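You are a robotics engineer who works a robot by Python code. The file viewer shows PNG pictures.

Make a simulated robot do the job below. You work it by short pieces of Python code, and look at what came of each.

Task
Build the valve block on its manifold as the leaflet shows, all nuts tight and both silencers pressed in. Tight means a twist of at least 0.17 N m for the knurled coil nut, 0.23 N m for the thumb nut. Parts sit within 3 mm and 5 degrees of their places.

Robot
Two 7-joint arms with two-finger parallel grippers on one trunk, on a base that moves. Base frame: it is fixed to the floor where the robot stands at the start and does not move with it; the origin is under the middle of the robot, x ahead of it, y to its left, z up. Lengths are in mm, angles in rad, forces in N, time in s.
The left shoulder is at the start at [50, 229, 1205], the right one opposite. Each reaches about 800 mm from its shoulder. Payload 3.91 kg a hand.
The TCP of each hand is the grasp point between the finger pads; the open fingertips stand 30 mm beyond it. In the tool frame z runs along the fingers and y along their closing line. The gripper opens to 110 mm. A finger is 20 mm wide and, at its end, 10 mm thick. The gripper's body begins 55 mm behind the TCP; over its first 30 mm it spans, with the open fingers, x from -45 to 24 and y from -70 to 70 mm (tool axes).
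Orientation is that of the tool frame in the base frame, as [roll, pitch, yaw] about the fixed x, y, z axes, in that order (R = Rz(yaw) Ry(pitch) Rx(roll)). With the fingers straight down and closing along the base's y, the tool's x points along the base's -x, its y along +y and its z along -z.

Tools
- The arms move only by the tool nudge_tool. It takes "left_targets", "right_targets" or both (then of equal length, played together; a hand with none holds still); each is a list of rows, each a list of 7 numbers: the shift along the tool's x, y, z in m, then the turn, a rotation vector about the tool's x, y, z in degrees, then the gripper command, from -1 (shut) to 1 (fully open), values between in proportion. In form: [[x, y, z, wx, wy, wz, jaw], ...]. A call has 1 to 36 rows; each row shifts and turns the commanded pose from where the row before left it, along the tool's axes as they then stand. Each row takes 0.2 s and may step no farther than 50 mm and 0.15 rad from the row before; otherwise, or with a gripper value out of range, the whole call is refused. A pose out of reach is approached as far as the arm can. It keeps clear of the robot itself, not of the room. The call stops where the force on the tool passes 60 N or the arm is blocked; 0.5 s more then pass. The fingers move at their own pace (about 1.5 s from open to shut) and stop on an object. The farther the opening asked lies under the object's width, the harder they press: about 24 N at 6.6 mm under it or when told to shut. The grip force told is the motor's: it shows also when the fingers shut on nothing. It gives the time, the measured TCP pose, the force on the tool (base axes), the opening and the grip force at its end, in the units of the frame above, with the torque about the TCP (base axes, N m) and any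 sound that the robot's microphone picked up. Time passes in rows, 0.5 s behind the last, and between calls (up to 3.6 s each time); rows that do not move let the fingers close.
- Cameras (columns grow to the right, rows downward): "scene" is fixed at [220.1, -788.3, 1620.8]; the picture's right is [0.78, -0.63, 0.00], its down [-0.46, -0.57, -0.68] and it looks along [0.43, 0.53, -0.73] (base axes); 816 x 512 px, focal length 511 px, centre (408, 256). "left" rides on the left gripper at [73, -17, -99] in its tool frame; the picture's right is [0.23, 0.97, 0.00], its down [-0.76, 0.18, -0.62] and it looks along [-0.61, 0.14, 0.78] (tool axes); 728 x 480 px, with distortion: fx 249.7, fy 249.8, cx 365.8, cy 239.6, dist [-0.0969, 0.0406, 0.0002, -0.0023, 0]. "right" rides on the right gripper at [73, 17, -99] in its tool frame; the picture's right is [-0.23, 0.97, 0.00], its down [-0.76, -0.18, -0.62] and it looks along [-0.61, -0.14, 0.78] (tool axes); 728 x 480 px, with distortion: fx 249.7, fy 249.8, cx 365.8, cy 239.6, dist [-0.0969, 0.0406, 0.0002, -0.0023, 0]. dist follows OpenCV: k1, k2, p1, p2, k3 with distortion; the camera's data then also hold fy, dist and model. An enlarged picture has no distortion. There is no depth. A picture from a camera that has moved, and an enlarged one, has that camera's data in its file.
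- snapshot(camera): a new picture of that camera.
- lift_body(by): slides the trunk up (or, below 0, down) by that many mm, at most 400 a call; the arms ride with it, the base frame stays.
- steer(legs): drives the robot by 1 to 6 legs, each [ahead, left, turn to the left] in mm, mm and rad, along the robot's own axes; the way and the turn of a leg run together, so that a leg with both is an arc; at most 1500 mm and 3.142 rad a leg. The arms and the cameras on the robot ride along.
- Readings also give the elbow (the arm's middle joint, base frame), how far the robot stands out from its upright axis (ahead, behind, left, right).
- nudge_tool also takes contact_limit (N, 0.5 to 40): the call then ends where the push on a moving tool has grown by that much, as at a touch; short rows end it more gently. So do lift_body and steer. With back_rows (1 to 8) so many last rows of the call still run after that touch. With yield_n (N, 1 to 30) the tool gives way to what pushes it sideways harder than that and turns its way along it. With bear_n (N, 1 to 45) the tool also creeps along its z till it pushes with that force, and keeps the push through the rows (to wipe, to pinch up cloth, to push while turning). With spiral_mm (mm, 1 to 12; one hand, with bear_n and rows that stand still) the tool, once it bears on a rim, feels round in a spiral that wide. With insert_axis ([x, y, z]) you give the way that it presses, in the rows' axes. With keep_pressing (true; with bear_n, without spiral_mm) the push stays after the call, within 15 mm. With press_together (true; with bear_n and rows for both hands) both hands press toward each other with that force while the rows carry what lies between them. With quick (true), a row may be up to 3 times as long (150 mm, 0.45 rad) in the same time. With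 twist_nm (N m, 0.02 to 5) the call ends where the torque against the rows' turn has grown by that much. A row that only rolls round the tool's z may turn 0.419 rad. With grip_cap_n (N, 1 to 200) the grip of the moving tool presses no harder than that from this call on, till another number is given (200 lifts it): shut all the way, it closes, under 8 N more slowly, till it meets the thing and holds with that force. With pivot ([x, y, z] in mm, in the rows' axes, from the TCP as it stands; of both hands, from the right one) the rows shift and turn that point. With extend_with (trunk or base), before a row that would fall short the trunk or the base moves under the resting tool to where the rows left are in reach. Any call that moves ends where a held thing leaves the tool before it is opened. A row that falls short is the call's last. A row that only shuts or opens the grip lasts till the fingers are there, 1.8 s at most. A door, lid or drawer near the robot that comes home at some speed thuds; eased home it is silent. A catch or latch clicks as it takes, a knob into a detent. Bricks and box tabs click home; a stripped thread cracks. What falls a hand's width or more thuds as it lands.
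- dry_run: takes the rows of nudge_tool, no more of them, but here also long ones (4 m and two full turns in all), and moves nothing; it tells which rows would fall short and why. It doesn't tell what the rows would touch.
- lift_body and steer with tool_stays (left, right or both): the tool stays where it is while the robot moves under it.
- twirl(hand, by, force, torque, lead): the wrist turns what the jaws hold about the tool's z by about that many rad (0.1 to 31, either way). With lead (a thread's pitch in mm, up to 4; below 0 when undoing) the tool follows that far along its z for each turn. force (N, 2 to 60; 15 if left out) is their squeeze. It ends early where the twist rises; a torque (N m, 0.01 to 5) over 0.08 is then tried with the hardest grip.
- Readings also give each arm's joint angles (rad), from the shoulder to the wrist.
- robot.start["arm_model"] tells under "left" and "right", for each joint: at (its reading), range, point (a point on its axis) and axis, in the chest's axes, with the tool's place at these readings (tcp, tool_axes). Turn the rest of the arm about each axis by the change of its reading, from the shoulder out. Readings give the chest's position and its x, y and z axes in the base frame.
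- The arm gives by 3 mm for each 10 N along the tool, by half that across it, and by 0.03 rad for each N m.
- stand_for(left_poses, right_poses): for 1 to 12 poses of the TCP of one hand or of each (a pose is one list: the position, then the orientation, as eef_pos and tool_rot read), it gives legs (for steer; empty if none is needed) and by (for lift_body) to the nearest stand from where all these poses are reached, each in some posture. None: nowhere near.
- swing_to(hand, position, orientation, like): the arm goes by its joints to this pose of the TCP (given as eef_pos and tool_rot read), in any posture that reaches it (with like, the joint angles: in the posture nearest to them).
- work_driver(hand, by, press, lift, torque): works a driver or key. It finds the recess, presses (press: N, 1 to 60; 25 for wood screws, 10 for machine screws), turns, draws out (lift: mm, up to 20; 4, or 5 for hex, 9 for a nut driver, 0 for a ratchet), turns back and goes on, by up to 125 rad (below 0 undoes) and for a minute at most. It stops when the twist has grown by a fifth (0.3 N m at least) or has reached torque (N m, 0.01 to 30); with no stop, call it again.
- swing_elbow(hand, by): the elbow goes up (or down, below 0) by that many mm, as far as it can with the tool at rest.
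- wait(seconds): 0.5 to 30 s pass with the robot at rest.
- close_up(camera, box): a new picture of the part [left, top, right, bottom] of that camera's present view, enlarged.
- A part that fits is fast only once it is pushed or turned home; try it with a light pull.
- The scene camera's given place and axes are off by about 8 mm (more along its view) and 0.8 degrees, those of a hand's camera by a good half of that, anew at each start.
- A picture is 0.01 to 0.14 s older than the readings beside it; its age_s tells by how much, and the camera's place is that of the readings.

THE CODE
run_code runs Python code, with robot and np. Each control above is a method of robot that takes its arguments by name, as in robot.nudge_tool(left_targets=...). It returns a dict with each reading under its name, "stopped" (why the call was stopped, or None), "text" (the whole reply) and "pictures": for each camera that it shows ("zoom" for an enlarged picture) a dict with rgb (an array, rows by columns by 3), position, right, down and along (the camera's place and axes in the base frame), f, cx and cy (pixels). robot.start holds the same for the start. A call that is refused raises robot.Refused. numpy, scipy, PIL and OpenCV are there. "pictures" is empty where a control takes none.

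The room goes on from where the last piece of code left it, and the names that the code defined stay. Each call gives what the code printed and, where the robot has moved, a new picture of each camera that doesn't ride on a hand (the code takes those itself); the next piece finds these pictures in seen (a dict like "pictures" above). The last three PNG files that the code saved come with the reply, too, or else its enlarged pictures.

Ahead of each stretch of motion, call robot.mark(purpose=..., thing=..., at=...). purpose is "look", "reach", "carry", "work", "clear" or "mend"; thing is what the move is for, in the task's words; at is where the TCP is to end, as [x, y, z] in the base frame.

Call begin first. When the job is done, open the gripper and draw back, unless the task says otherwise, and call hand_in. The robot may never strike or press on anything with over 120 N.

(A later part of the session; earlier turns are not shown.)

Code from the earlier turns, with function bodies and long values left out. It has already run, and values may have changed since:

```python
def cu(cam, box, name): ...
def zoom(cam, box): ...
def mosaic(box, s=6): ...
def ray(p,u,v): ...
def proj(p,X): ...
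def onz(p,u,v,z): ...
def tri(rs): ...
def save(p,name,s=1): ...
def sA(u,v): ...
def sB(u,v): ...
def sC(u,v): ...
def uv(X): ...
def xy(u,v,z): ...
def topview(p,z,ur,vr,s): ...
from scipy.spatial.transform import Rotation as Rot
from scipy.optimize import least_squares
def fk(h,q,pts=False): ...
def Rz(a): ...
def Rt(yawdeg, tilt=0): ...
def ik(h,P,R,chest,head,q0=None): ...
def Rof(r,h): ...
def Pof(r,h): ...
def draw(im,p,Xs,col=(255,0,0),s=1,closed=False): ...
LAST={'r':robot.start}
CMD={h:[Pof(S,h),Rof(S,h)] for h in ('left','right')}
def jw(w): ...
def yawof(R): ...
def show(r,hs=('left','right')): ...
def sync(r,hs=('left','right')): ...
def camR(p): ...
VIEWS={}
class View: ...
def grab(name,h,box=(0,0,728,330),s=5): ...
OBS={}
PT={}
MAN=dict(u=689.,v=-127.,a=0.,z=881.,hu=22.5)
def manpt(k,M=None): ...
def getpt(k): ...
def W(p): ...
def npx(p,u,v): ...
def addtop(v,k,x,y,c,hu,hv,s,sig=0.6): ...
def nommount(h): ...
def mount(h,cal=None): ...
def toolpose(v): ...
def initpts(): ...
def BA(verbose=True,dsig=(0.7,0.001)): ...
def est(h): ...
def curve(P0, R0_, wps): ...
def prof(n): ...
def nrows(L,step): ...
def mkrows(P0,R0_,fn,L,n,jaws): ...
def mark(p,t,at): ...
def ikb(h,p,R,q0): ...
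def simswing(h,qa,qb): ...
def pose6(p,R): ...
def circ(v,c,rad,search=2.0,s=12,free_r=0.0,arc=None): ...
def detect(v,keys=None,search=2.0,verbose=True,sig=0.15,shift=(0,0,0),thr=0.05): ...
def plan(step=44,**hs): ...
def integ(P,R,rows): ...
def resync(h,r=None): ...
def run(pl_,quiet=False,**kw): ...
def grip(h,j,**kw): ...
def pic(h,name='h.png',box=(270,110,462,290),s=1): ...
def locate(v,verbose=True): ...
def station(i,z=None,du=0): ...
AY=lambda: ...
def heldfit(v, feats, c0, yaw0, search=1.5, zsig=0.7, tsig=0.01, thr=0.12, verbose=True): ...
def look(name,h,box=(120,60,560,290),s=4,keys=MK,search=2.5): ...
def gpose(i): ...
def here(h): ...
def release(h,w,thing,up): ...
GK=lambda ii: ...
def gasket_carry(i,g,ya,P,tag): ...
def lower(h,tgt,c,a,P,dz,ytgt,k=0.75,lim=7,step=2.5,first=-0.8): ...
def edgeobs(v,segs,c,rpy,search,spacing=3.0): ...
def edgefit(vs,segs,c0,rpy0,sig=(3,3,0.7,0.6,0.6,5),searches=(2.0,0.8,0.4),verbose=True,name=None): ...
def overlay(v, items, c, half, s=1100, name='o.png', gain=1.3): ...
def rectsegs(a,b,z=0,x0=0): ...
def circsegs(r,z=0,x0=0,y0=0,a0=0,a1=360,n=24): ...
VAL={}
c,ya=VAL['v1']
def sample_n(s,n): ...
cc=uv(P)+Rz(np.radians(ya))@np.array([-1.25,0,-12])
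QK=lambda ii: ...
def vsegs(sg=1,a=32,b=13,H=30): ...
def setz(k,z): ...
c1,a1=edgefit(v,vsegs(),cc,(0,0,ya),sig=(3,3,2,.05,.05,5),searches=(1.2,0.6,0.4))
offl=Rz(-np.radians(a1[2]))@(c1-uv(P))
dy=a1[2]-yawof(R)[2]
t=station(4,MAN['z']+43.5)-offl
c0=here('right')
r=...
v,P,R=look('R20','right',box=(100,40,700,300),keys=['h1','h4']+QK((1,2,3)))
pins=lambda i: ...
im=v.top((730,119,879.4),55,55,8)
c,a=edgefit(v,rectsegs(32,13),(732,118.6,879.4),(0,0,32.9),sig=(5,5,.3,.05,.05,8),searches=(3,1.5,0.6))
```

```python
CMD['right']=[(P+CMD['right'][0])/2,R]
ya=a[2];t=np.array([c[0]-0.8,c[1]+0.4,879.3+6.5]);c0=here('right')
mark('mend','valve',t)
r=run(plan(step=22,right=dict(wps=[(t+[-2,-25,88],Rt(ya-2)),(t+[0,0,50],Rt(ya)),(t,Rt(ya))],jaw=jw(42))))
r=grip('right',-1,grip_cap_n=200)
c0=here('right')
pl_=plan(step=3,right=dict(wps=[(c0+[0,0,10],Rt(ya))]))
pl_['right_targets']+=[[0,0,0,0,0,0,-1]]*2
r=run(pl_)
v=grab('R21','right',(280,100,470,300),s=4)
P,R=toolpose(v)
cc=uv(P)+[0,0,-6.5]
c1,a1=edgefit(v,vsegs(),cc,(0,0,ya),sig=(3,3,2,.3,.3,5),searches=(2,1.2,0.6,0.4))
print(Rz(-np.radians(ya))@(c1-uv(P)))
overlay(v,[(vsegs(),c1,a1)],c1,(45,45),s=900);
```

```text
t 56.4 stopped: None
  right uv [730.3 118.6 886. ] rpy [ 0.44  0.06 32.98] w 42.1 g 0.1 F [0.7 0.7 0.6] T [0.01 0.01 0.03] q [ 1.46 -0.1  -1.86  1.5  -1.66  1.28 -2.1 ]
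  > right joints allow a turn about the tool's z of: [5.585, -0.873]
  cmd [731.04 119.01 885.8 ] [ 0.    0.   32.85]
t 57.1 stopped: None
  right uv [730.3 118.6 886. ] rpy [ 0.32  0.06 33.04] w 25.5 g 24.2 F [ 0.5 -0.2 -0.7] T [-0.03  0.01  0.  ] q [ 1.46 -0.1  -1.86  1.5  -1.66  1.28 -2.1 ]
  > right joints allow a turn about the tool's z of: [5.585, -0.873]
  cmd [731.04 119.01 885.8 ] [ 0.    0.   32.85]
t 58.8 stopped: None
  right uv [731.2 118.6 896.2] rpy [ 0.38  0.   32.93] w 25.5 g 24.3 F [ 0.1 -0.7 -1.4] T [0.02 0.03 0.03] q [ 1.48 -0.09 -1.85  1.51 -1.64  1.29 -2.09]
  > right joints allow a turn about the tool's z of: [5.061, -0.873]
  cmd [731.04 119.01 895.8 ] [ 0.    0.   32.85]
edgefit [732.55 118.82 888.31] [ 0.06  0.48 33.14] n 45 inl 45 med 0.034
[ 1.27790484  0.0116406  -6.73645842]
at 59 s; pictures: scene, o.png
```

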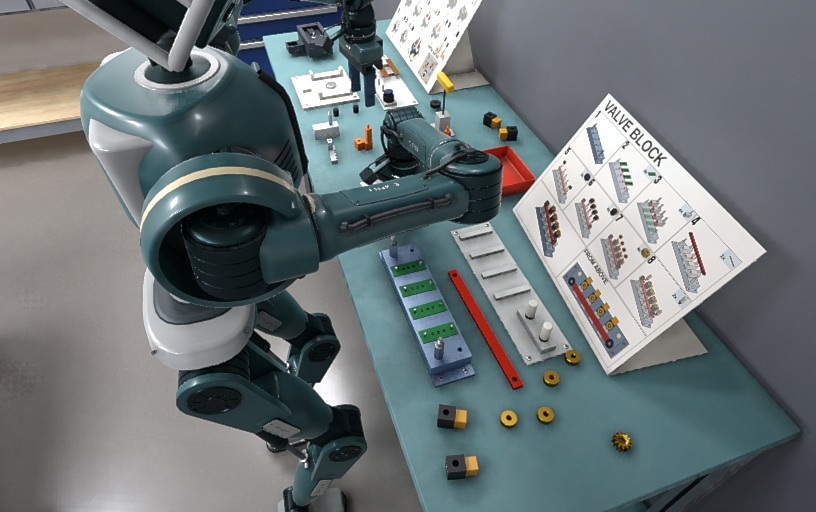

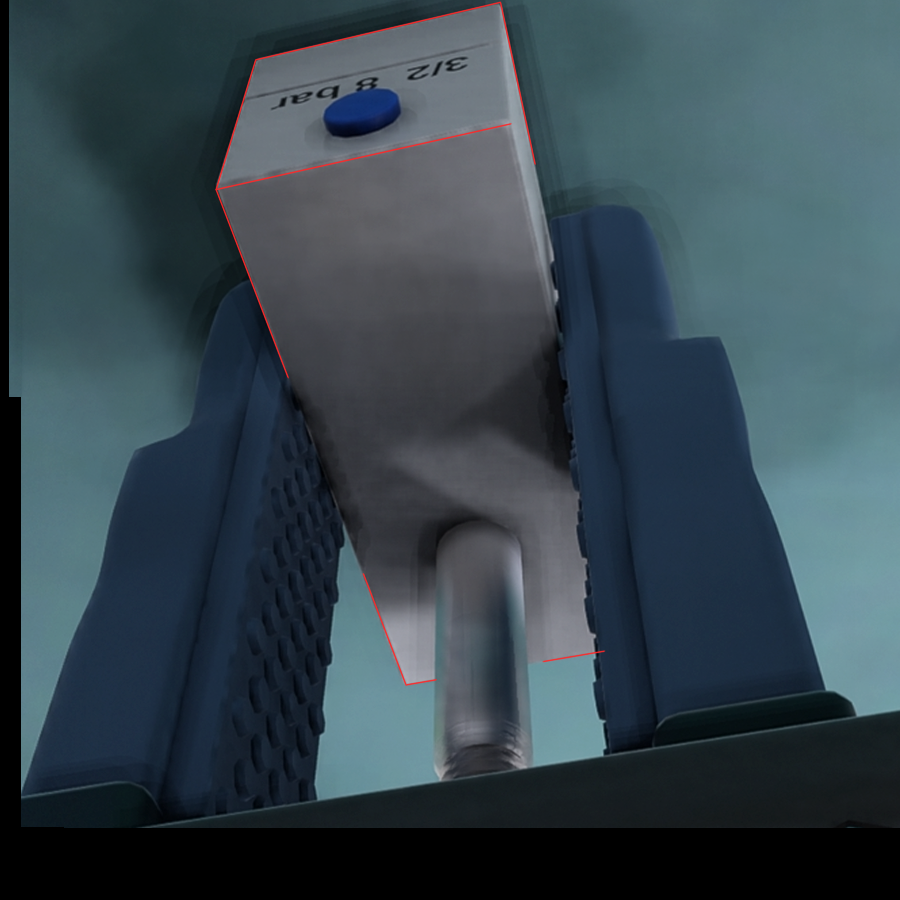

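```python
def avgR(*Rs): return Rot.from_matrix(list(Rs)).mean().as_matrix()
Rg=avgR(R,Rof(r,'right'));CMD['right']=[(CMD['right'][0]*2+P+Pof(r,'right'))/4,Rg]
offl=Rz(-np.radians(a1[2]))@(c1-uv(P));print(offl)
Rp=Rz(np.radians(AY()-a1[2]))@Rg
t=station(4,MAN['z']+43.8)-offl;c0=here('right')
mark('carry','valve',t-[0,0,11])
r=run(plan(step=30,right=dict(wps=[(c0+[0,-1,25],Rg),((722,45,972),Rz(np.radians(-12))@Rg),((692,-165,970),Rp),(t+[0,0,16],Rp),(t,Rp)])))
if not r['stopped']:
    v,P,R=look('R22','right',box=(100,40,700,300),keys=['h1','h4']+QK((1,2,3)))
    print([k for a,k in OBS if a=='R22'])
    c,a=edgefit(v,vsegs(),uv(P)+offl,(0,0,AY()),sig=(3,3,.5,.25,.25,5),searches=(1.0,0.6,0.4))
    print('corr',(station(4)-c).round(2),AY()-a[2],'off',(c-uv(P)).round(2))
    pins=lambda i:[(circsegs(2.5,n=12),station(i,MAN['z']+10,du),(0,0,0)) for du in (-24,24)]
    overlay(v,[(vsegs(),c,a)]+pins(3)+pins(2),c+[0,15,-15],(85,55),s=1200);
```

```text
[ 1.27794789e+00  5.04678289e-03 -6.73645842e+00]
t 62.5 stopped: None
  right uv [ 686.5 -199.1  930.1] rpy [ 0.44 -0.06 -0.09] w 25.5 g 24.7 F [ 0.8 -0.   0.1] T [ 0.02  0.03 -0.04] q [ 1.62  1.03 -1.96  2.33 -1.8   1.3  -1.81]
  > right joints allow a turn about the tool's z of: [4.887, -1.222]
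  cmd [ 687.26 -198.06  930.05] [ 0.36 -0.02  0.05]
loc R22 10 rms 0.061 d [ 0.15  0.28 -1.45] tool [ 686.09 -198.75  929.71] [ 0.36 -0.13 -0.11] -cmd [-1.17 -0.69 -0.34]
['h1', 'q1n', 'q1m', 'q1f', 'q2n', 'q2m', 'q2f', 'q3n', 'q3m', 'q3f']
edgefit [ 687.36 -198.82  923.08] [-0.05  0.46 -0.36] n 47 inl 46 med 0.028
corr [  1.18   0.76 -43.57] 0.5657635461831054 off [ 1.27 -0.07 -6.63]
at 63 s; pictures: scene, o.png
```

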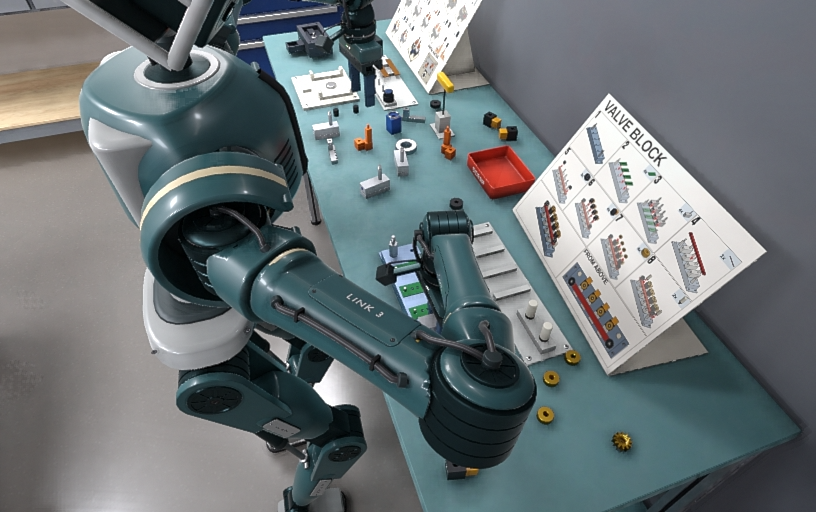

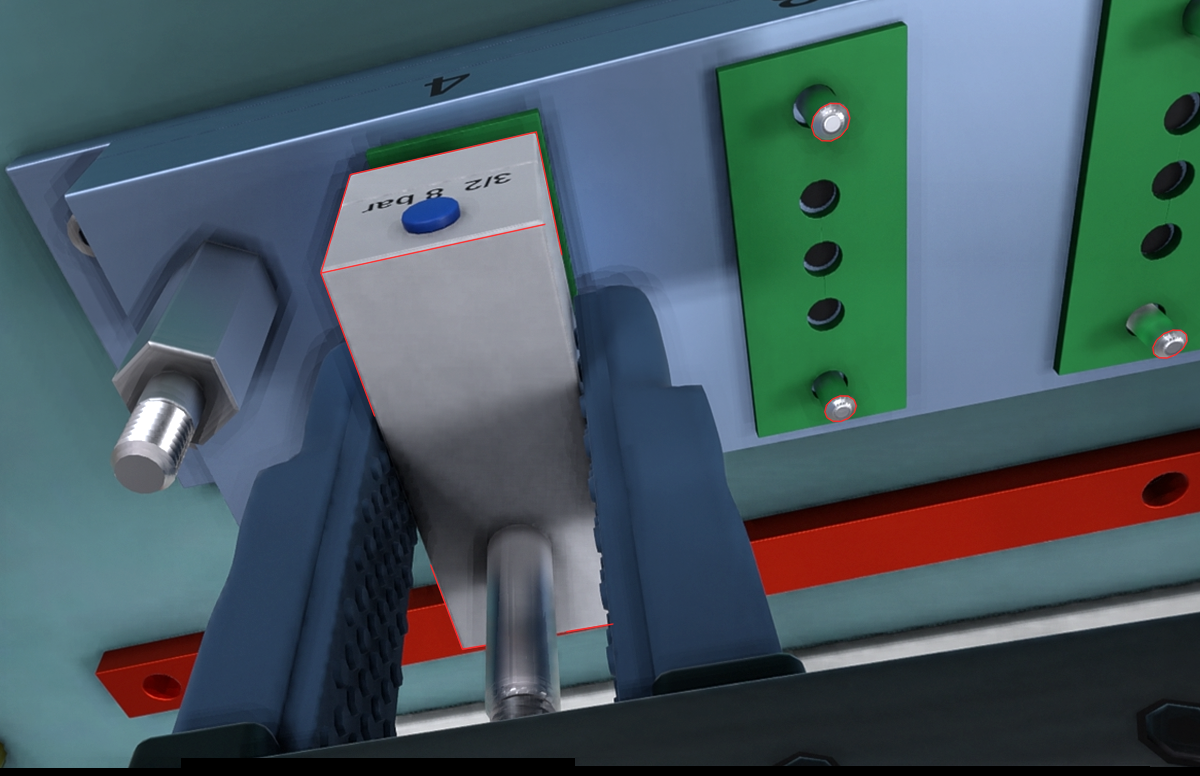

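```python
def bottom(c,a,H): return c+Rot.from_euler('xyz',np.radians(a)).apply([0,0,-H])
def lower(h,tgt,c,a,P,dz,ytgt,k=0.3,lim=8,step=2.5,first=-0.8,ky=0.9):
    lag=uv(CMD[h][0]-P)
    d=tgt-c; d[:2]-=k*lag[:2]
    cm=here(h);Rn=Rz(np.radians(ky*(ytgt-a[2])))@CMD[h][1]
    print('shift',d[:2].round(2))
    r=run(plan(step=step,**{h:dict(wps=[(cm+[d[0],d[1],first],Rn),(cm+[d[0],d[1],dz],Rn)])}),contact_limit=lim)
    return r
r=lower('right',station(4),bottom(c,a,30),a,P,-13,AY())
v,P,R=look('R23','right',box=(100,40,700,300),keys=['h1','h4']+QK((1,2,3)))
c,a=edgefit(v,vsegs(),uv(P)+offl,(0,0,AY()),sig=(3,3,.5,.25,.25,5),searches=(1.0,0.6,0.4))
print('err',(c-station(4)).round(2),a[2]-AY(),'off',(c-uv(P)).round(2))
overlay(v,[(vsegs(),c,a)],c+[0,15,-15],(70,50),s=900);
```

```text
shift [1.07 0.58]
t 64.7 stopped: None
  right uv [ 686.9 -197.7  918.4] rpy [ 0.44 -0.17  0.37] w 25.5 g 24.1 F [-0.1  0.1  0.2] T [ 0.02  0.01 -0.02] q [ 1.59  1.01 -1.97  2.31 -1.83  1.28 -1.82]
  > right joints allow a turn about the tool's z of: [4.887, -1.222]
  cmd [ 688.33 -197.48  917.05] [ 0.36 -0.02  0.56]
loc R23 10 rms 0.055 d [ 0.03 -0.41 -0.21] tool [ 687.15 -197.74  918.24] [ 0.42 -0.06  0.41] -cmd [-1.18 -0.26  1.19]
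edgefit [ 688.16 -197.81  911.37] [ 0.09 -0.44  0.35] n 47 inl 47 med 0.023
err [-0.39  0.25 31.86] 0.15127129765416406 off [ 1.   -0.06 -6.87]
at 65 s; pictures: scene, o.png
```

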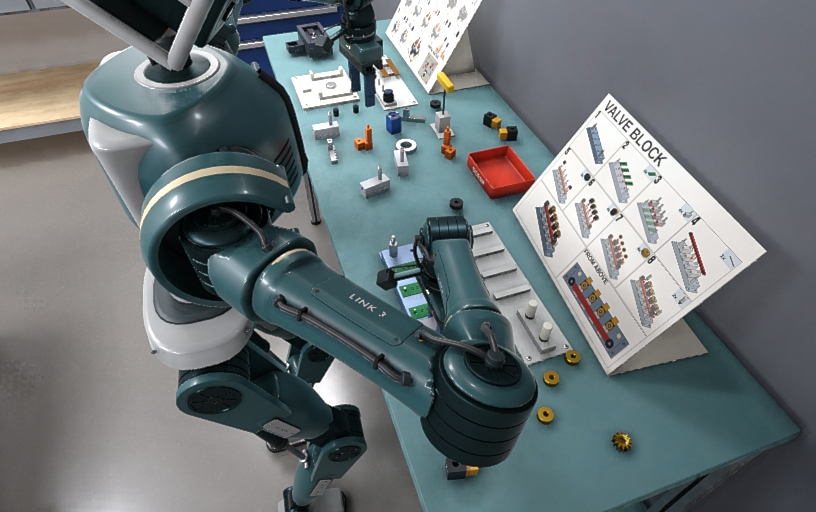

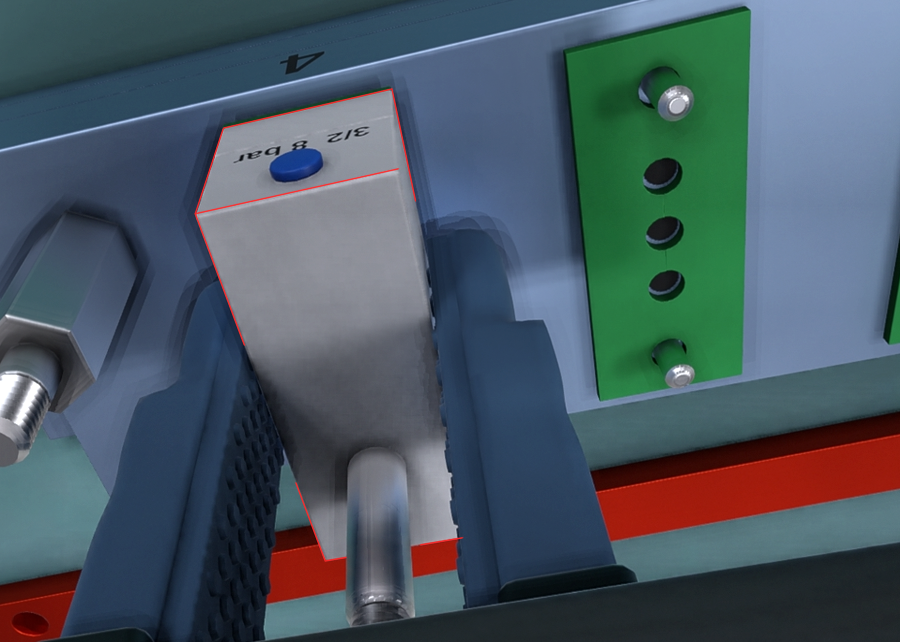

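```python
for k in QK((1,2,3,4)): setz(k,MAN['z']+2.0)
CMD['right']=[(P+CMD['right'][0])/2,avgR(R,CMD['right'][1])]
release('right',34,'valve',50)
c,ya=VAL['v2'];t=np.array([c[0],c[1],879.4+7]);c0=here('right')
pl_=plan(step=36,right=dict(wps=[(c0+[0,0,66],Rt(0)),((725,-290,1005),Rt(-10)),((770,-400,1010),Rt(-20))]),
  left=dict(wps=[(t+[1,10,85],Rt(ya)),(t+[0,0,45],Rt(ya)),(t,Rt(ya))],jaw=jw(44)))
print(len(pl_['right_targets']),robot.dry_run(**pl_)['text'])
mark('reach','valve',t)
r=run(pl_)
v=grab('L3','left',(240,100,450,300),s=4)
P,R=toolpose(v)
cc,a=edgefit(v,vsegs(-1),c,(0,0,ya),sig=(3,3,2,.2,.2,5),searches=(2,1.2,0.6,0.4))
print('valve-tool',Rz(-np.radians(ya))@(cc-uv(P)).round(2),a[2]-yawof(R)[2])
overlay(v,[(vsegs(-1),cc,a)],cc,(50,45),s=900);
```

```text
12 every row is in reach
t 68.3 stopped: None
  right uv [ 766.  -401.5 1009. ] rpy [  0.03  -0.11 -19.97] w 33.9 g 0.0 F [-0.4 -0.3 -0.3] T [ 0.   -0.01  0.  ] q [ 1.82  1.4  -1.85  1.88 -1.54  1.52 -2.31]
  left uv [700.8 230.3 885.3] rpy [ 0.03  0.06 13.49] w 43.5 g 0.1 F [-0.2  0.6  0.5] T [-0.01 -0.    0.02] q [ 1.44  1.03 -1.9   2.22 -1.91  1.26 -1.65]
  > left joints allow a turn about the tool's z of: [1.396, -4.712]
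  > right joints allow a turn about the tool's z of: [5.236, -0.698]
  cmd [ 770. -400. 1010.] [  0.   0. -20.]
  cmd [700.77 230.33 886.4 ] [ 0.    0.   13.69]
edgefit [701.72 229.65 879.09] [-0.08 -0.38 13.52] n 47 inl 47 med 0.006
valve-tool [ 1.0915109   0.38262769 -7.07      ] 0.022080016132109748
at 68 s; pictures: scene, o.png
```

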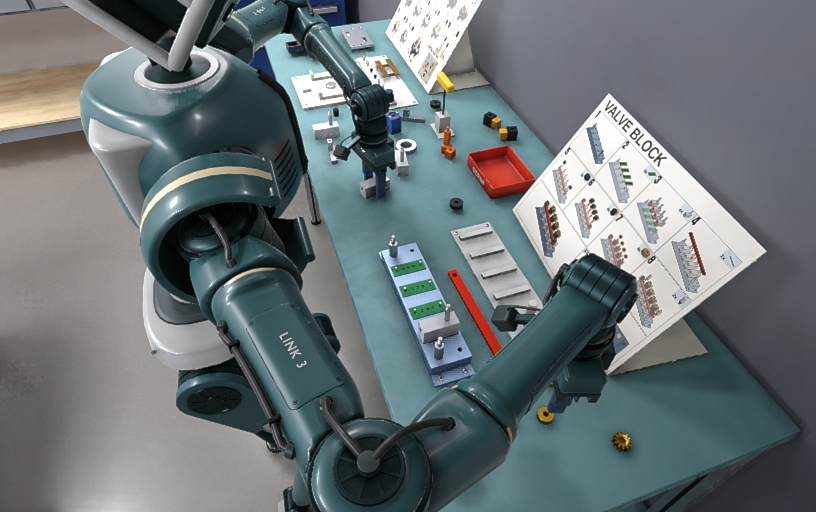

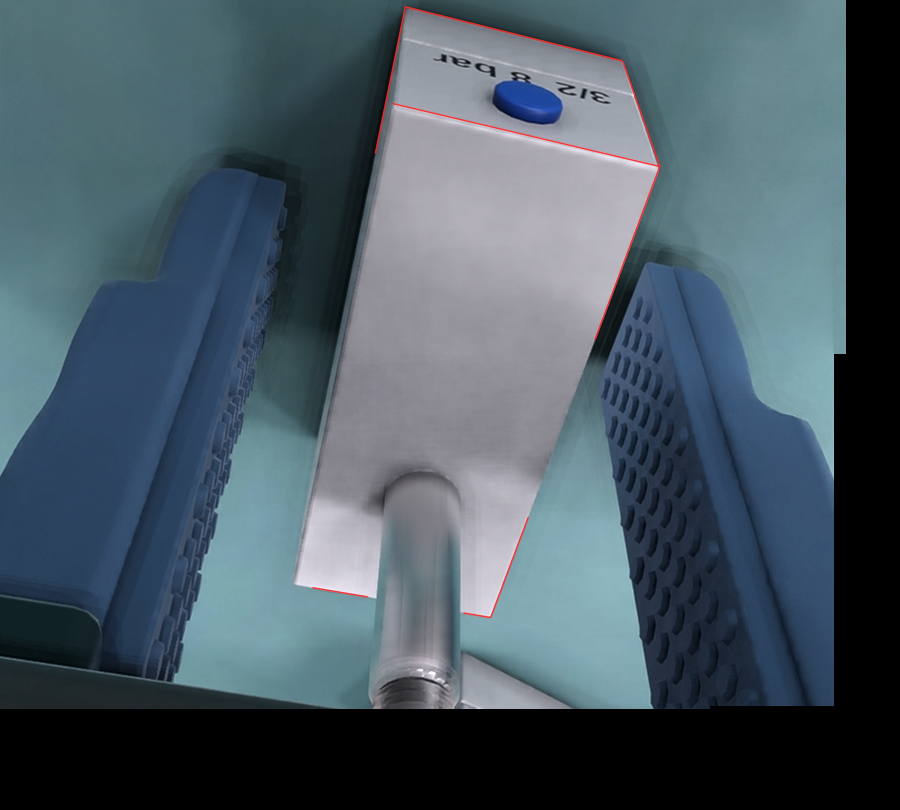

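```python
def valve_carry(i,cc,a,P,R,via,tag,zc=972,keys=None):
    h='left'
    r=grip(h,-1,grip_cap_n=200,quiet=True);print('w',r[h+'_width'],r[h+'_grip_force'])
    Rg=avgR(R,Rof(r,h),CMD[h][1]);CMD[h]=[(CMD[h][0]*2+P+Pof(r,h))/4,Rg]
    offl=Rz(-np.radians(a[2]))@(cc-uv(P));offl[1]=0
    yg=yawof(Rg)[2];Rp=Rz(np.radians(AY()-yg))@Rg
    t=station(i,MAN['z']+43.8)-offl;c0=here(h)
    wps=[(c0+[0,0,28],Rg)]+[(p,Rz(np.radians(y-yg))@Rg) for p,y in via]+[((t[0]+3,t[1]+22,zc),Rp),(t+[0,0,18],Rp),(t,Rp)]
    pl_=plan(step=34,left=dict(wps=wps));dr=robot.dry_run(**pl_)['text'];print(len(pl_['left_targets']),dr)
    if 'every row' not in dr: return None
    mark('carry','valve',t-[0,0,12])
    r=run(pl_)
    if r['stopped']: return None
    return offl
def valve_look(i,offl,tag,keys,box=(60,40,660,300)):
    v,P,R=look(tag,'left',box=box,keys=keys,search=3)
    print([k for a,k in OBS if a==tag])
    c,a=edgefit(v,vsegs(-1),uv(P)+offl,(0,0,yawof(R)[2]),sig=(3,3,.5,.25,.25,5),searches=(1.2,0.6,0.4))
    print('corr',(station(i)-bottom(c,a,30)).round(2),AY()-a[2],'off',(c-uv(P)).round(2))
    overlay(v,[(vsegs(-1),c,a)]+sum([pins(j) for j in range(1,i)],[]),c+[0,0,-15],(85,55),s=1100)
    return v,P,R,c,a
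offl=valve_carry(3,cc,a,P,R,[((703,140,972),8)],'L4')
if offl is not None: v,P,R,c,a=valve_look(3,offl,'L4',['h1','h4']+QK((1,2)))
```

```text
w 25.7 24.0
17 every row is in reach
t 73.0 stopped: None
  left uv [ 689.3 -145.2  931. ] rpy [-0.15  0.23  0.6 ] w 25.7 g 24.2 F [ 0.6  0.4 -1.3] T [ 0.04 -0.02  0.03] q [ 1.47 -0.23 -1.74  1.49 -1.65  1.41 -1.4 ]
  > left joints allow a turn about the tool's z of: [1.571, -4.363]
  cmd [ 687.27 -146.05  930.38] [-0.01  0.03  0.2 ]
loc L4 8 rms 0.034 d [ 0.36 -0.07 -0.69] tool [ 688.18 -146.61  930.59] [-0.09  0.15  0.58] -cmd [ 0.91 -0.55  0.21]
['h1', 'h4', 'q1n', 'q1m', 'q1f', 'q2n', 'q2m', 'q2f']
edgefit [ 689.59 -146.29  923.8 ] [0.06 0.65 0.79] n 47 inl 47 med 0.037
corr [ -0.89   0.21 -14.29] -0.5842653439969783 off [ 1.41  0.32 -6.79]
at 73 s; pictures: scene, o.png
```

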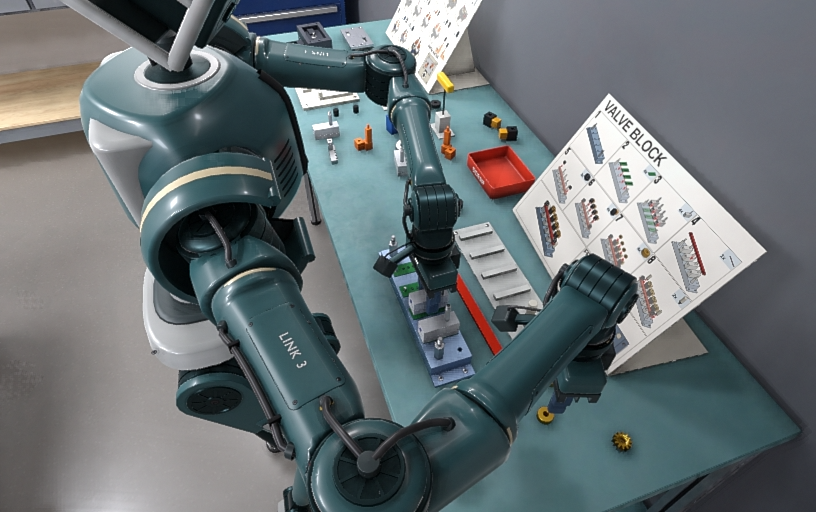

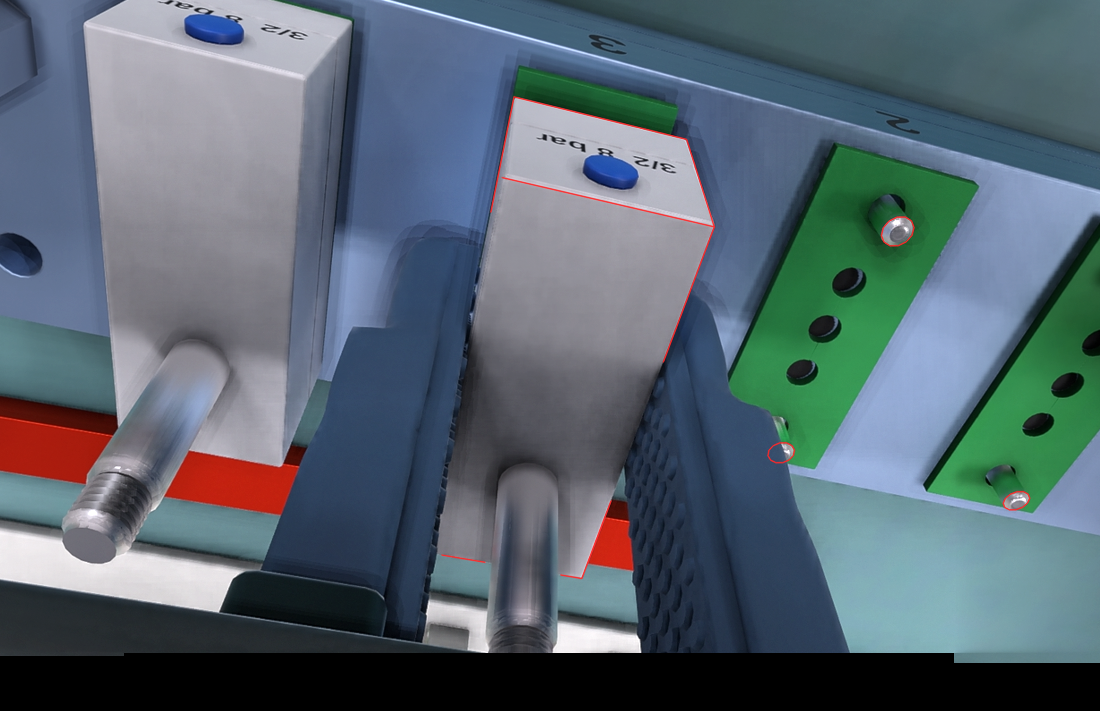

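```python
r=lower('left',station(3),bottom(c,a,30),a,P,MAN['z']+32-c[2]-1.2,AY())
v,P,R,c,a=valve_look(3,offl,'L5',['h1','h4']+QK((1,2)))
print('top above manifold',c[2]-MAN['z'])
c3,y3=VAL['v3'];t=np.array([c3[0],c3[1],879.4+7]);c0=here('left')
pl_=plan(step=44,left=dict(wps=[(c0+[0,0,68],Rt(0)),((720,20,995),Rt(-30)),(t+[-5,-20,85],Rt(y3+5)),(t+[0,0,45],Rt(y3)),(t,Rt(y3))],jaw=jw(42),at=0.3))
print(len(pl_['left_targets']),robot.dry_run(**pl_)['text'])
```

```text
shift [-0.62  0.04]
t 75.2 stopped: None
  left uv [ 688.2 -145.4  917.1] rpy [-0.09  0.17  0.14] w 25.7 g 24.4 F [ 0.7  0.1 -1.3] T [ 0.03 -0.02  0.01] q [ 1.45 -0.23 -1.77  1.48 -1.67  1.39 -1.41]
  > left joints allow a turn about the tool's z of: [1.571, -4.712]
  cmd [ 686.65 -146.01  916.89] [-0.01  0.03 -0.32]
loc L5 8 rms 0.038 d [ 0.09  0.93 -0.19] tool [ 687.8  -146.38  918.17] [-0.07  0.09  0.07] -cmd [ 1.15 -0.37  1.28]
['h1', 'h4', 'q1n', 'q1m', 'q1f', 'q2n', 'q2m', 'q2f']
edgefit [ 689.2  -146.09  911.45] [0.07 0.54 0.27] n 47 inl 47 med 0.028
corr [-0.56  0.01 -1.94] -0.06358256111401953 off [ 1.4   0.29 -6.72]
top above manifold 31.940958920772232
19 left hand would fall short: row 12, 13, 14, 15, 16, 17 (row 12: joint 7 at its end (1 is at the shoulder); short by 8.0 mm and 0.052 rad; another posture of the arm reaches the last pose; with extend_with the robot looks for a place from which the rows are in reach)
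at 75 s; pictures: scene, o.png
```

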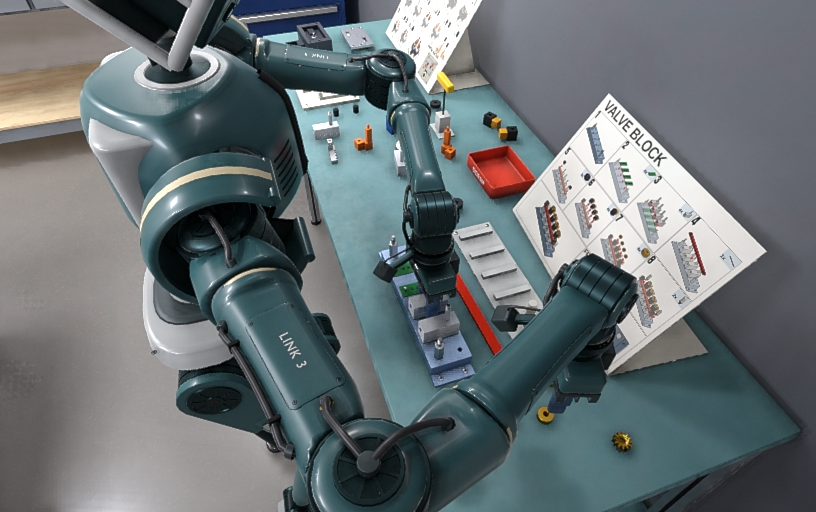

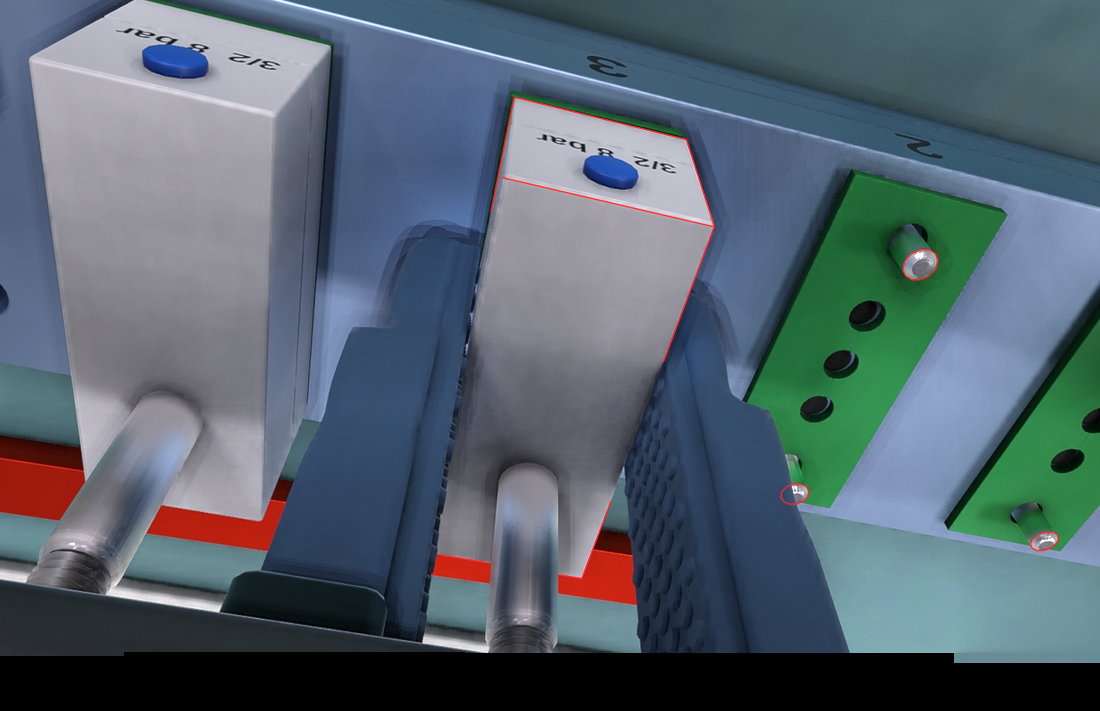

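```python
CMD['left']=[(P+CMD['left'][0])/2,avgR(R,CMD['left'][1])]
ya=y3+180;c0=here('left')
def rowsplan():
    return plan(step=44,left=dict(wps=[(c0+[0,0,68],Rt(0)),((720,20,995),Rt(25)),(t+[-5,-20,85],Rt(ya-5)),(t+[0,0,45],Rt(ya)),(t,Rt(ya))],jaw=jw(42),at=0.3))
dr=robot.dry_run(**rowsplan())['text'];print(dr)
if 'every' in dr:
    release('left',34,'valve',60)
    mark('reach','valve',t)
    r=run(rowsplan())
    v=grab('L6','left',(240,100,450,300),s=4)
    P,R=toolpose(v)
    cc,a=edgefit(v,vsegs(-1),c3,(0,0,ya),sig=(3,3,2,.2,.2,5),searches=(2,1.2,0.6,0.4))
    print('valve-tool',Rz(-np.radians(ya))@(cc-uv(P)).round(2),a[2]-yawof(R)[2])
    overlay(v,[(vsegs(-1),cc,a)],cc,(50,45),s=900);
```

```text
every row is in reach
t 79.6 stopped: None
  left uv [787.6 294.  884.9] rpy [ 0.09  0.11 79.91] w 41.8 g 0.0 F [ 0.7 -0.2 -0.3] T [ 0.01  0.04 -0.03] q [ 1.41  1.06 -1.8   1.89 -1.76  1.25 -0.88]
  > left joints allow a turn about the tool's z of: [2.094, -3.84]
  cmd [784.95 294.79 886.4 ] [ 0.    0.   79.84]
edgefit [785.01 294.98 878.65] [-3.000e-02 -1.000e-02  7.977e+01] n 44 inl 43 med 0.008
valve-tool [ 0.12573186  1.5667136  -6.65      ] -0.0030483738646722713
at 80 s; pictures: scene, o.png
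```

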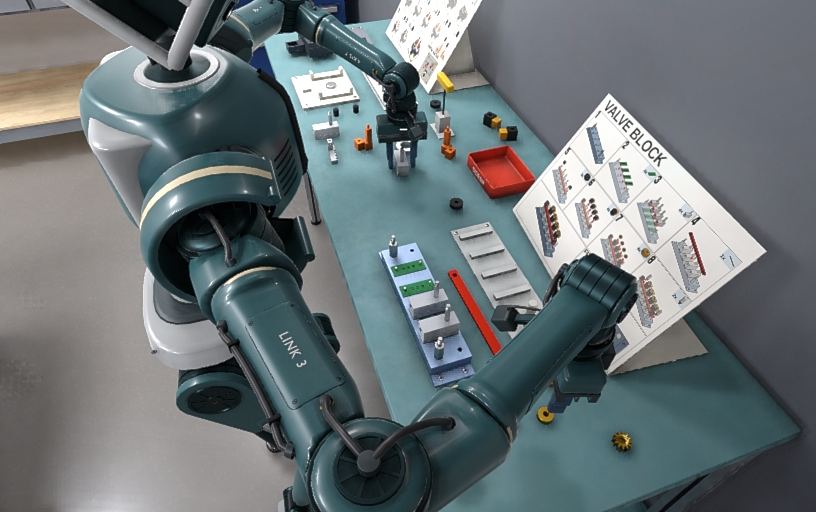

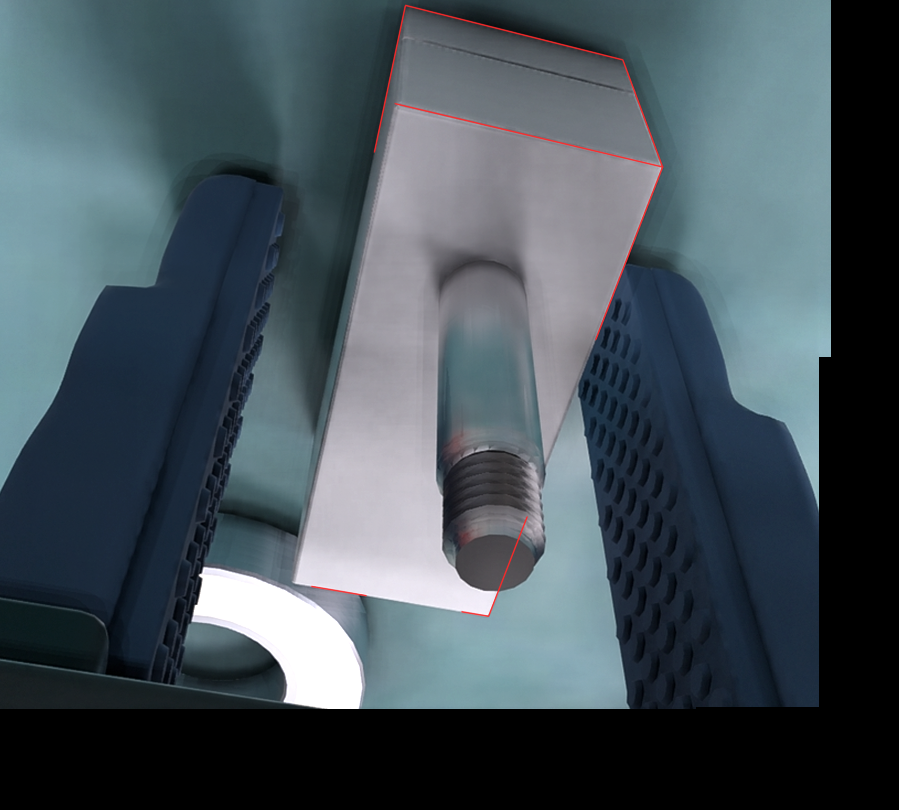

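```python
def valve_carry(i,cc,a,P,R,via,flip=0,zc=972):
    h='left'
    r=grip(h,-1,grip_cap_n=200,quiet=True);print('w',r[h+'_width'],r[h+'_grip_force'])
    Rg=avgR(R,Rof(r,h),CMD[h][1]);CMD[h]=[(CMD[h][0]+P+Pof(r,h))/3,Rg]
    offl=Rz(-np.radians(a[2]))@(cc-uv(P));offl[1]=0.2
    yg=yawof(Rg)[2];Rp=Rz(np.radians(AY()+flip-yg))@Rg
    offl=Rz(np.radians(flip))@offl
    t=station(i,MAN['z']+43.8)-offl;c0=here(h)
    wps=[(c0+[0,0,30],Rg)]+[(p,Rz(np.radians(y-yg))@Rg) for p,y in via]+[((t[0]+3,t[1]+12,zc),Rp),(t+[0,0,18],Rp),(t,Rp)]
    pl_=plan(step=38,left=dict(wps=wps));dr=robot.dry_run(**pl_)['text'];print(len(pl_['left_targets']),dr)
    if 'every row' not in dr: return None
    mark('carry','valve',t-[0,0,12])
    r=run(pl_)
    if r['stopped']: return None
    return offl
offl=valve_carry(2,cc,a,P,R,[((760,230,975),105),((715,40,978),165)],flip=180,zc=975)
if offl is not None: v,P,R,c,a=valve_look(2,offl,'L7',['h1','h4']+QK((1,)))
```

```text
w 25.8 24.5
22 every row is in reach
t 85.2 stopped: None
  left uv [687.4 -93.3 929.5] rpy [ 1.5000e-01 -1.7000e-01 -1.7994e+02] w 25.7 g 24.4 F [-0.5  0.1 -2. ] T [-0.01 -0.05  0.  ] q [ 1.44 -0.05 -1.71  1.7  -1.72  1.45  1.77]
  > left joints allow a turn about the tool's z of: [4.712, -1.222]
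  cmd [688.29 -93.85 929.96] [ 3.000e-02  1.000e-02 -1.798e+02]
loc L7 4 rms 0.119 d [ 0.09  1.87 -0.99] tool [688.13 -92.5  929.84] [  0.2   -0.21 179.99] -cmd [-0.16  1.36 -0.13]
['h1', 'q1n', 'q1m', 'q1f']
edgefit [688.39 -92.82 923.17] [  0.24  -0.22 180.22] n 45 inl 38 med 0.026
corr [ -0.1   -1.11 -13.65] -180.01981675443392 off [ 0.26 -0.32 -6.67]
at 85 s; pictures: scene, o.png
```

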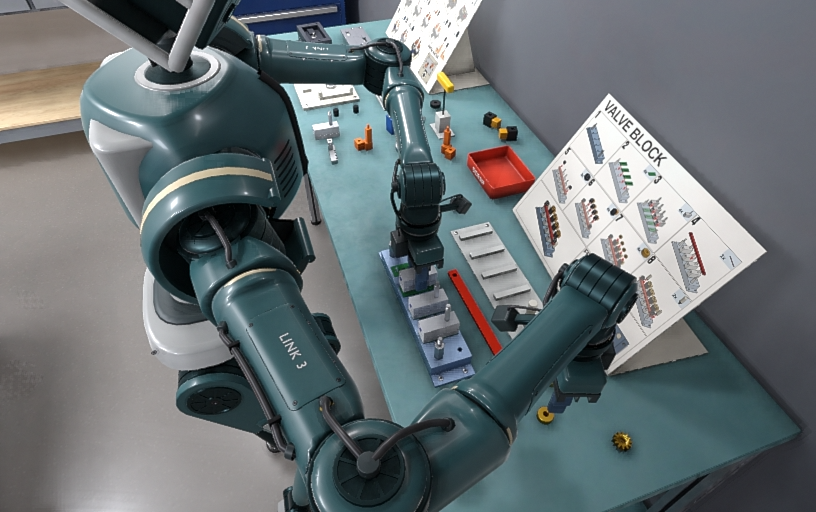

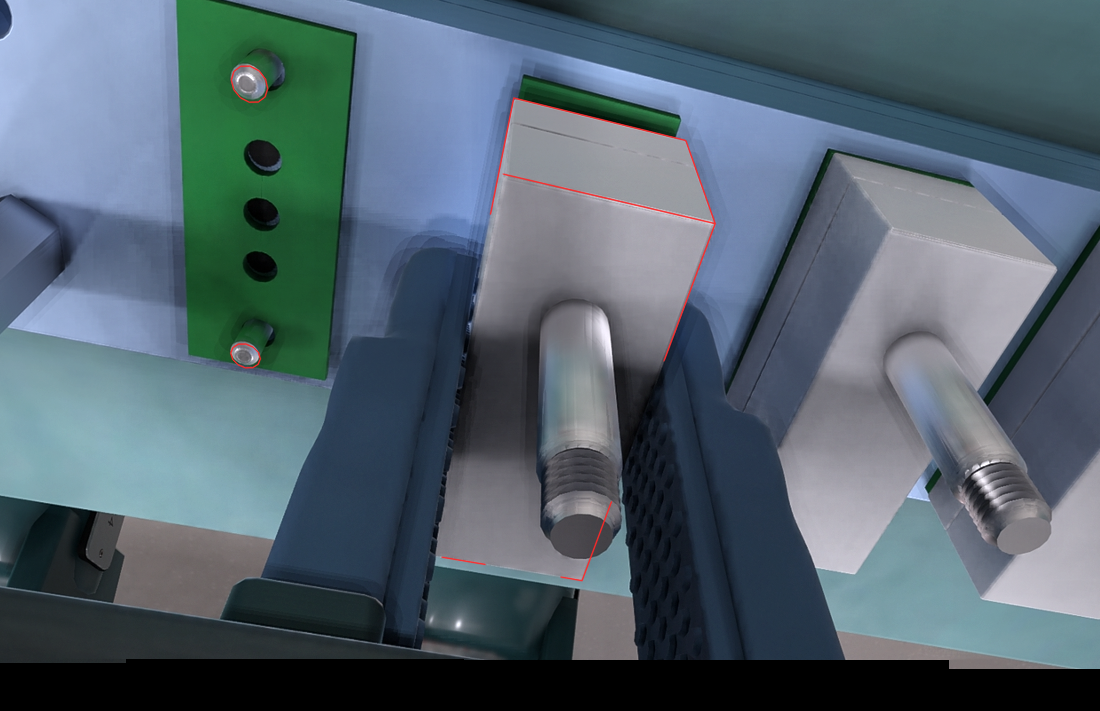

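```python
MC=lambda: np.array([MAN['u'],MAN['v'],MAN['z']])
# measure the manifold's outline in well located views
for nm,seg in (('near',[((-36,-100,0),(-36,100,0))]),('far',[((36,-100,0),(36,100,0))]),('left',[((-30,138,0),(30,138,0))]),('right',[((-30,-138,0),(30,-138,0))])):
    out=[]
    for vn in ('R5','R6','R9','R12','R16','R22','L4','S','R1','L1'):
        vv=VIEWS[vn];L_,N,m,dep,_=edgeobs(vv,seg,MC(),(0,0,AY()),1.2)
        if len(L_)<8: continue
        X=np.array([Rz(-MAN['a'])@(uv(vv.onz(n,MAN['z']))-MC()) for n in N])
        out.append(f"{vn}:{np.median(X[:,0 if nm in('near','far') else 1]):.2f}({len(L_)})")
    print(nm,out)
for vn in ('L4','L5','L7'):
    print(vn,[ (k,(uv(VIEWS[vn].onz(n,getpt(k)[2]))-getpt(k))[:2].round(2)) for (a_,k),(n,s) in OBS.items() if a_==vn])
```

```text
near ['R5:-35.96(57)', 'R6:-35.92(56)', 'R9:-35.96(66)', 'R12:-35.96(66)', 'R16:-35.66(38)', 'R22:-36.00(66)', 'L4:-35.89(66)', 'S:-35.96(66)', 'R1:-35.81(17)']
far ['R5:35.85(49)', 'R6:35.79(51)', 'R9:35.90(46)', 'R12:35.90(48)', 'R16:35.84(33)', 'R22:35.95(48)', 'L4:35.85(35)', 'S:35.87(66)', 'R1:35.89(66)', 'L1:35.97(66)']
left ['R5:137.88(19)', 'R6:137.88(19)', 'R9:137.88(18)', 'R12:137.83(10)', 'L4:137.78(14)', 'S:137.78(15)', 'L1:137.92(20)']
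right ['R9:-137.83(14)', 'R12:-137.88(14)', 'R16:-138.00(14)', 'R22:-138.04(17)', 'L4:-137.94(16)', 'S:-138.00(20)', 'R1:-137.88(20)']
L4 [('h1', array([-0.05, -0.08])), ('h4', array([0.  , 0.01])), ('q1n', array([-0.01,  0.03])), ('q1m', array([-0.02,  0.05])), ('q1f', array([-0.01,  0.06])), ('q2n', array([ 0.04, -0.04])), ('q2m', array([ 0.02, -0.02])), ('q2f', array([ 0.03, -0.03]))]
L5 [('h1', array([-0.05, -0.13])), ('h4', array([-0.03,  0.01])), ('q1n', array([-0.01,  0.03])), ('q1m', array([-0.01,  0.06])), ('q1f', array([-0.01,  0.07])), ('q2n', array([ 0.03, -0.03])), ('q2m', array([ 0.02, -0.01])), ('q2f', array([ 0.03, -0.01]))]
L7 [('h1', array([ 0.31, -0.06])), ('q1n', array([ 0.01, -0.02])), ('q1m', array([-0.03,  0.  ])), ('q1f', array([-0.09,  0.01]))]
at 85 s; pictures: none, as the robot has not moved
```

```python
def loc_m(p): return Rz(-MAN['a'])@(np.asarray(p,float)-MC())
def worldsegs(pinsat=(),qat=(),holes=('h1','h4'),extra=()):
    s=rectsegs(35.92,137.9)
    for k in holes:
        l=loc_m(getpt(k));s+=circsegs(4.25,0,l[0],l[1],n=12)
    for i in pinsat:
        for du in (-24,24): s+=circsegs(2.5,10,du,52*(2.5-i),n=8)
    for k in QK(qat):
        l=loc_m(PT[k]);s+=circsegs(2.98,l[2],l[0],l[1],n=8)
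    return s+list(extra)
def locate2(v,segs,searches=(1.5,0.7,0.35),verbose=True,prior=None):
    d0=v.d.copy() if prior is None else prior
    Rm=Rz(MAN['a'])
    for se in searches:
        L_,N,m,dep,ids=edgeobs(v,segs,MC(),(0,0,AY()),se);X=W(MC()+L_@Rm.T)
        def f(d,raw=False):
            e=((v.n(X,v.pose(d=d))-N)*m).sum(1)*dep
            if raw: return e
            k=se/4;e=k*np.sign(e)*np.sqrt(np.log1p((e/k)**2))/0.12
            return np.r_[e,(d-d0)/np.repeat((0.9,0.001),3)]
        s=least_squares(f,v.d,x_scale=np.repeat((1,.001),3));v.d=s.x
    e=f(v.d,True);P,R=toolpose(v)
    if verbose: print('loc2',v.name,'n',len(e),'inl',(np.abs(e)<0.15).sum(),'med',np.median(np.abs(e)).round(3),'d',uv(v.d[:3]).round(2),(v.d[3:]*1e3).round(1),'tool',uv(P).round(2),yawof(R).round(2),'-cmd',uv(P-CMD[v.cam][0]).round(2))
    return P,R
ws=worldsegs((1,),(1,))
P,R=locate2(v,ws,prior=np.zeros(6))
c,a=edgefit(v,vsegs(-1),uv(P)+offl,(0,0,yawof(R)[2]),sig=(3,3,.5,.25,.25,5),searches=(1.2,0.6,0.4))
print('corr',(station(2)-bottom(c,a,30)).round(2),AY()+180-a[2],'off',(c-uv(P)).round(2))
for i in (3,4):
    c_,a_=edgefit(v,rectsegs(32,13),station(i,MAN['z']+32),(0,0,AY()),sig=(3,3,.1,.05,.05,5),searches=(1.2,0.6,0.4));print(i,(c_-station(i)).round(2))
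overlay(v,[(vsegs(-1),c,a),(ws,MC(),(0,0,AY()))],c+[0,15,-15],(95,60),s=1200);
```

```text
loc2 L7 n 214 inl 186 med 0.031 d [ 0.12  1.36 -0.2 ] [ 0.7  0.5 -1. ] tool [688.07 -92.92 930.69] [  0.2   -0.26 179.91] -cmd [-0.22  0.94  0.73]
edgefit [688.32 -93.23 924.04] [  0.24  -0.23 180.15] n 45 inl 39 med 0.036
corr [ -0.02  -0.7  -14.53] 0.05624590745375713 off [ 0.25 -0.32 -6.65]
edgefit [ 688.82 -146.25  911.46] [ 0.03  0.01 -0.07] n 43 inl 33 med 0.054
3 [ 0.46 -0.2  31.95]
edgefit [ 687.89 -198.25  911.49] [0.03 0.   0.82] n 53 inl 40 med 0.104
4 [-0.65 -0.19 31.98]
at 85 s; pictures: o.png
```

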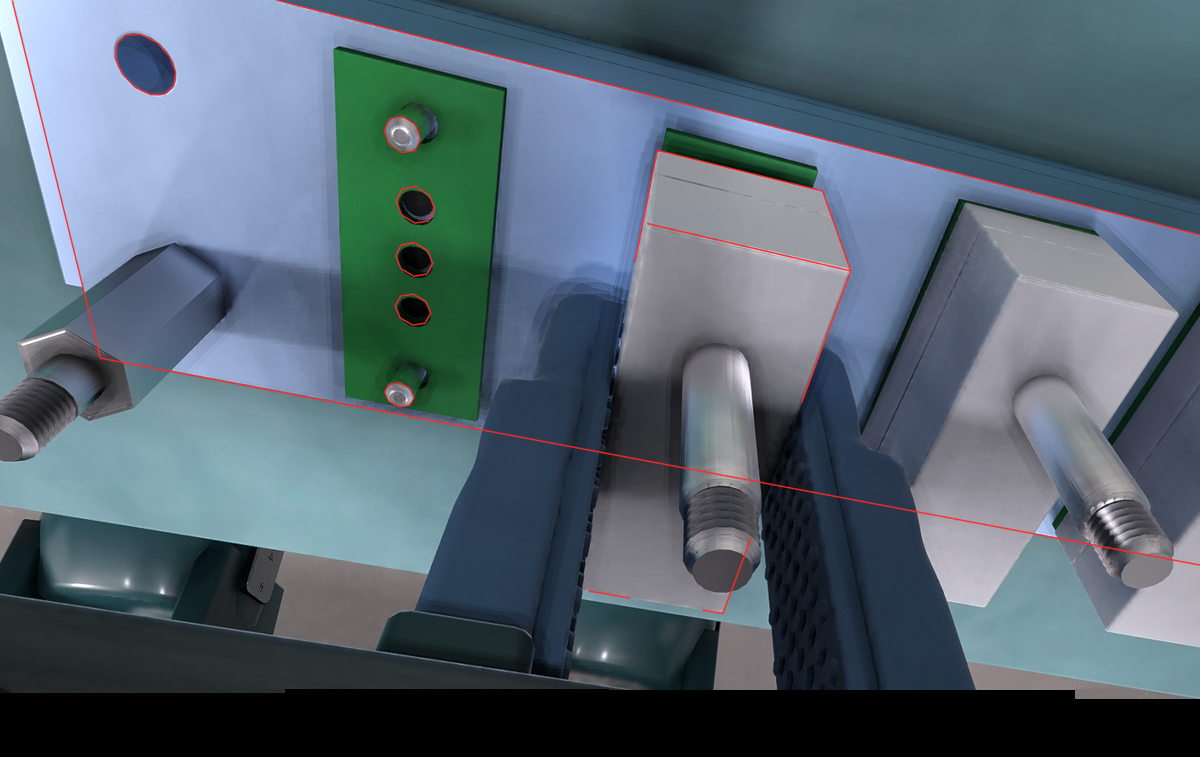

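```python
def look2(name,h,segs,box=(60,20,680,300),s=4,searches=(2.0,0.9,0.35)):
    v=grab(name,h,box,s=s)
    P_,R_=toolpose(v); v.d[:3]+=0.35*(Pof(LAST['r'],h)-P_)
    return (v,)+locate2(v,segs,searches)
def valve_look(i,offl,tag,flip=0):
    ws=worldsegs(range(1,i),range(1,i))
    v,P,R=look2(tag,'left',ws)
    c,a=edgefit(v,vsegs(-1),uv(P)+offl,(0,0,yawof(R)[2]%360 if flip else yawof(R)[2]),sig=(3,3,.5,.25,.25,5),searches=(1.2,0.6,0.4))
    print('corr',(station(i)-bottom(c,a,30)).round(2),AY()+flip-a[2],'off',(c-uv(P)).round(2),'top above manifold',(c[2]-MAN['z']).round(2))
    overlay(v,[(vsegs(-1),c,a),(ws,MC(),(0,0,AY()))],c+[0,0,-15],(85,55),s=1000)
    return v,P,R,c,a
r=lower('left',station(2),bottom(c,a,30),a,P,MAN['z']+32-c[2]-1.2,AY()+180)
v,P,R,c,a=valve_look(2,offl,'L8',180)
```

```text
shift [-0.09 -0.42]
t 87.2 stopped: None
  left uv [686.4 -92.8 916.1] rpy [ 1.5000e-01 -1.7000e-01 -1.7994e+02] w 25.7 g 24.0 F [-0.5  0.4  0.8] T [ 0.03  0.   -0.01] q [ 1.42 -0.05 -1.73  1.69 -1.74  1.44  1.76]
  > left joints allow a turn about the tool's z of: [4.712, -1.222]
  cmd [688.2  -94.27 916.24] [ 3.0000e-02  1.0000e-02 -1.7975e+02]
loc2 L8 n 209 inl 175 med 0.03 d [ 1.93  0.52 -1.03] [ 0.6  1.2 -0.7] tool [688.09 -93.54 918.02] [ 1.4000e-01 -1.7000e-01  1.7988e+02] -cmd [-0.11  0.73  1.78]
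edgefit [688.27 -93.92 911.32] [ 1.1000e-01 -1.2000e-01  1.8012e+02] n 44 inl 40 med 0.026
corr [-0.03 -0.08 -1.81] 0.08605475928320061 off [ 0.18 -0.38 -6.7 ] top above manifold 31.81
at 87 s; pictures: scene, o.png
```

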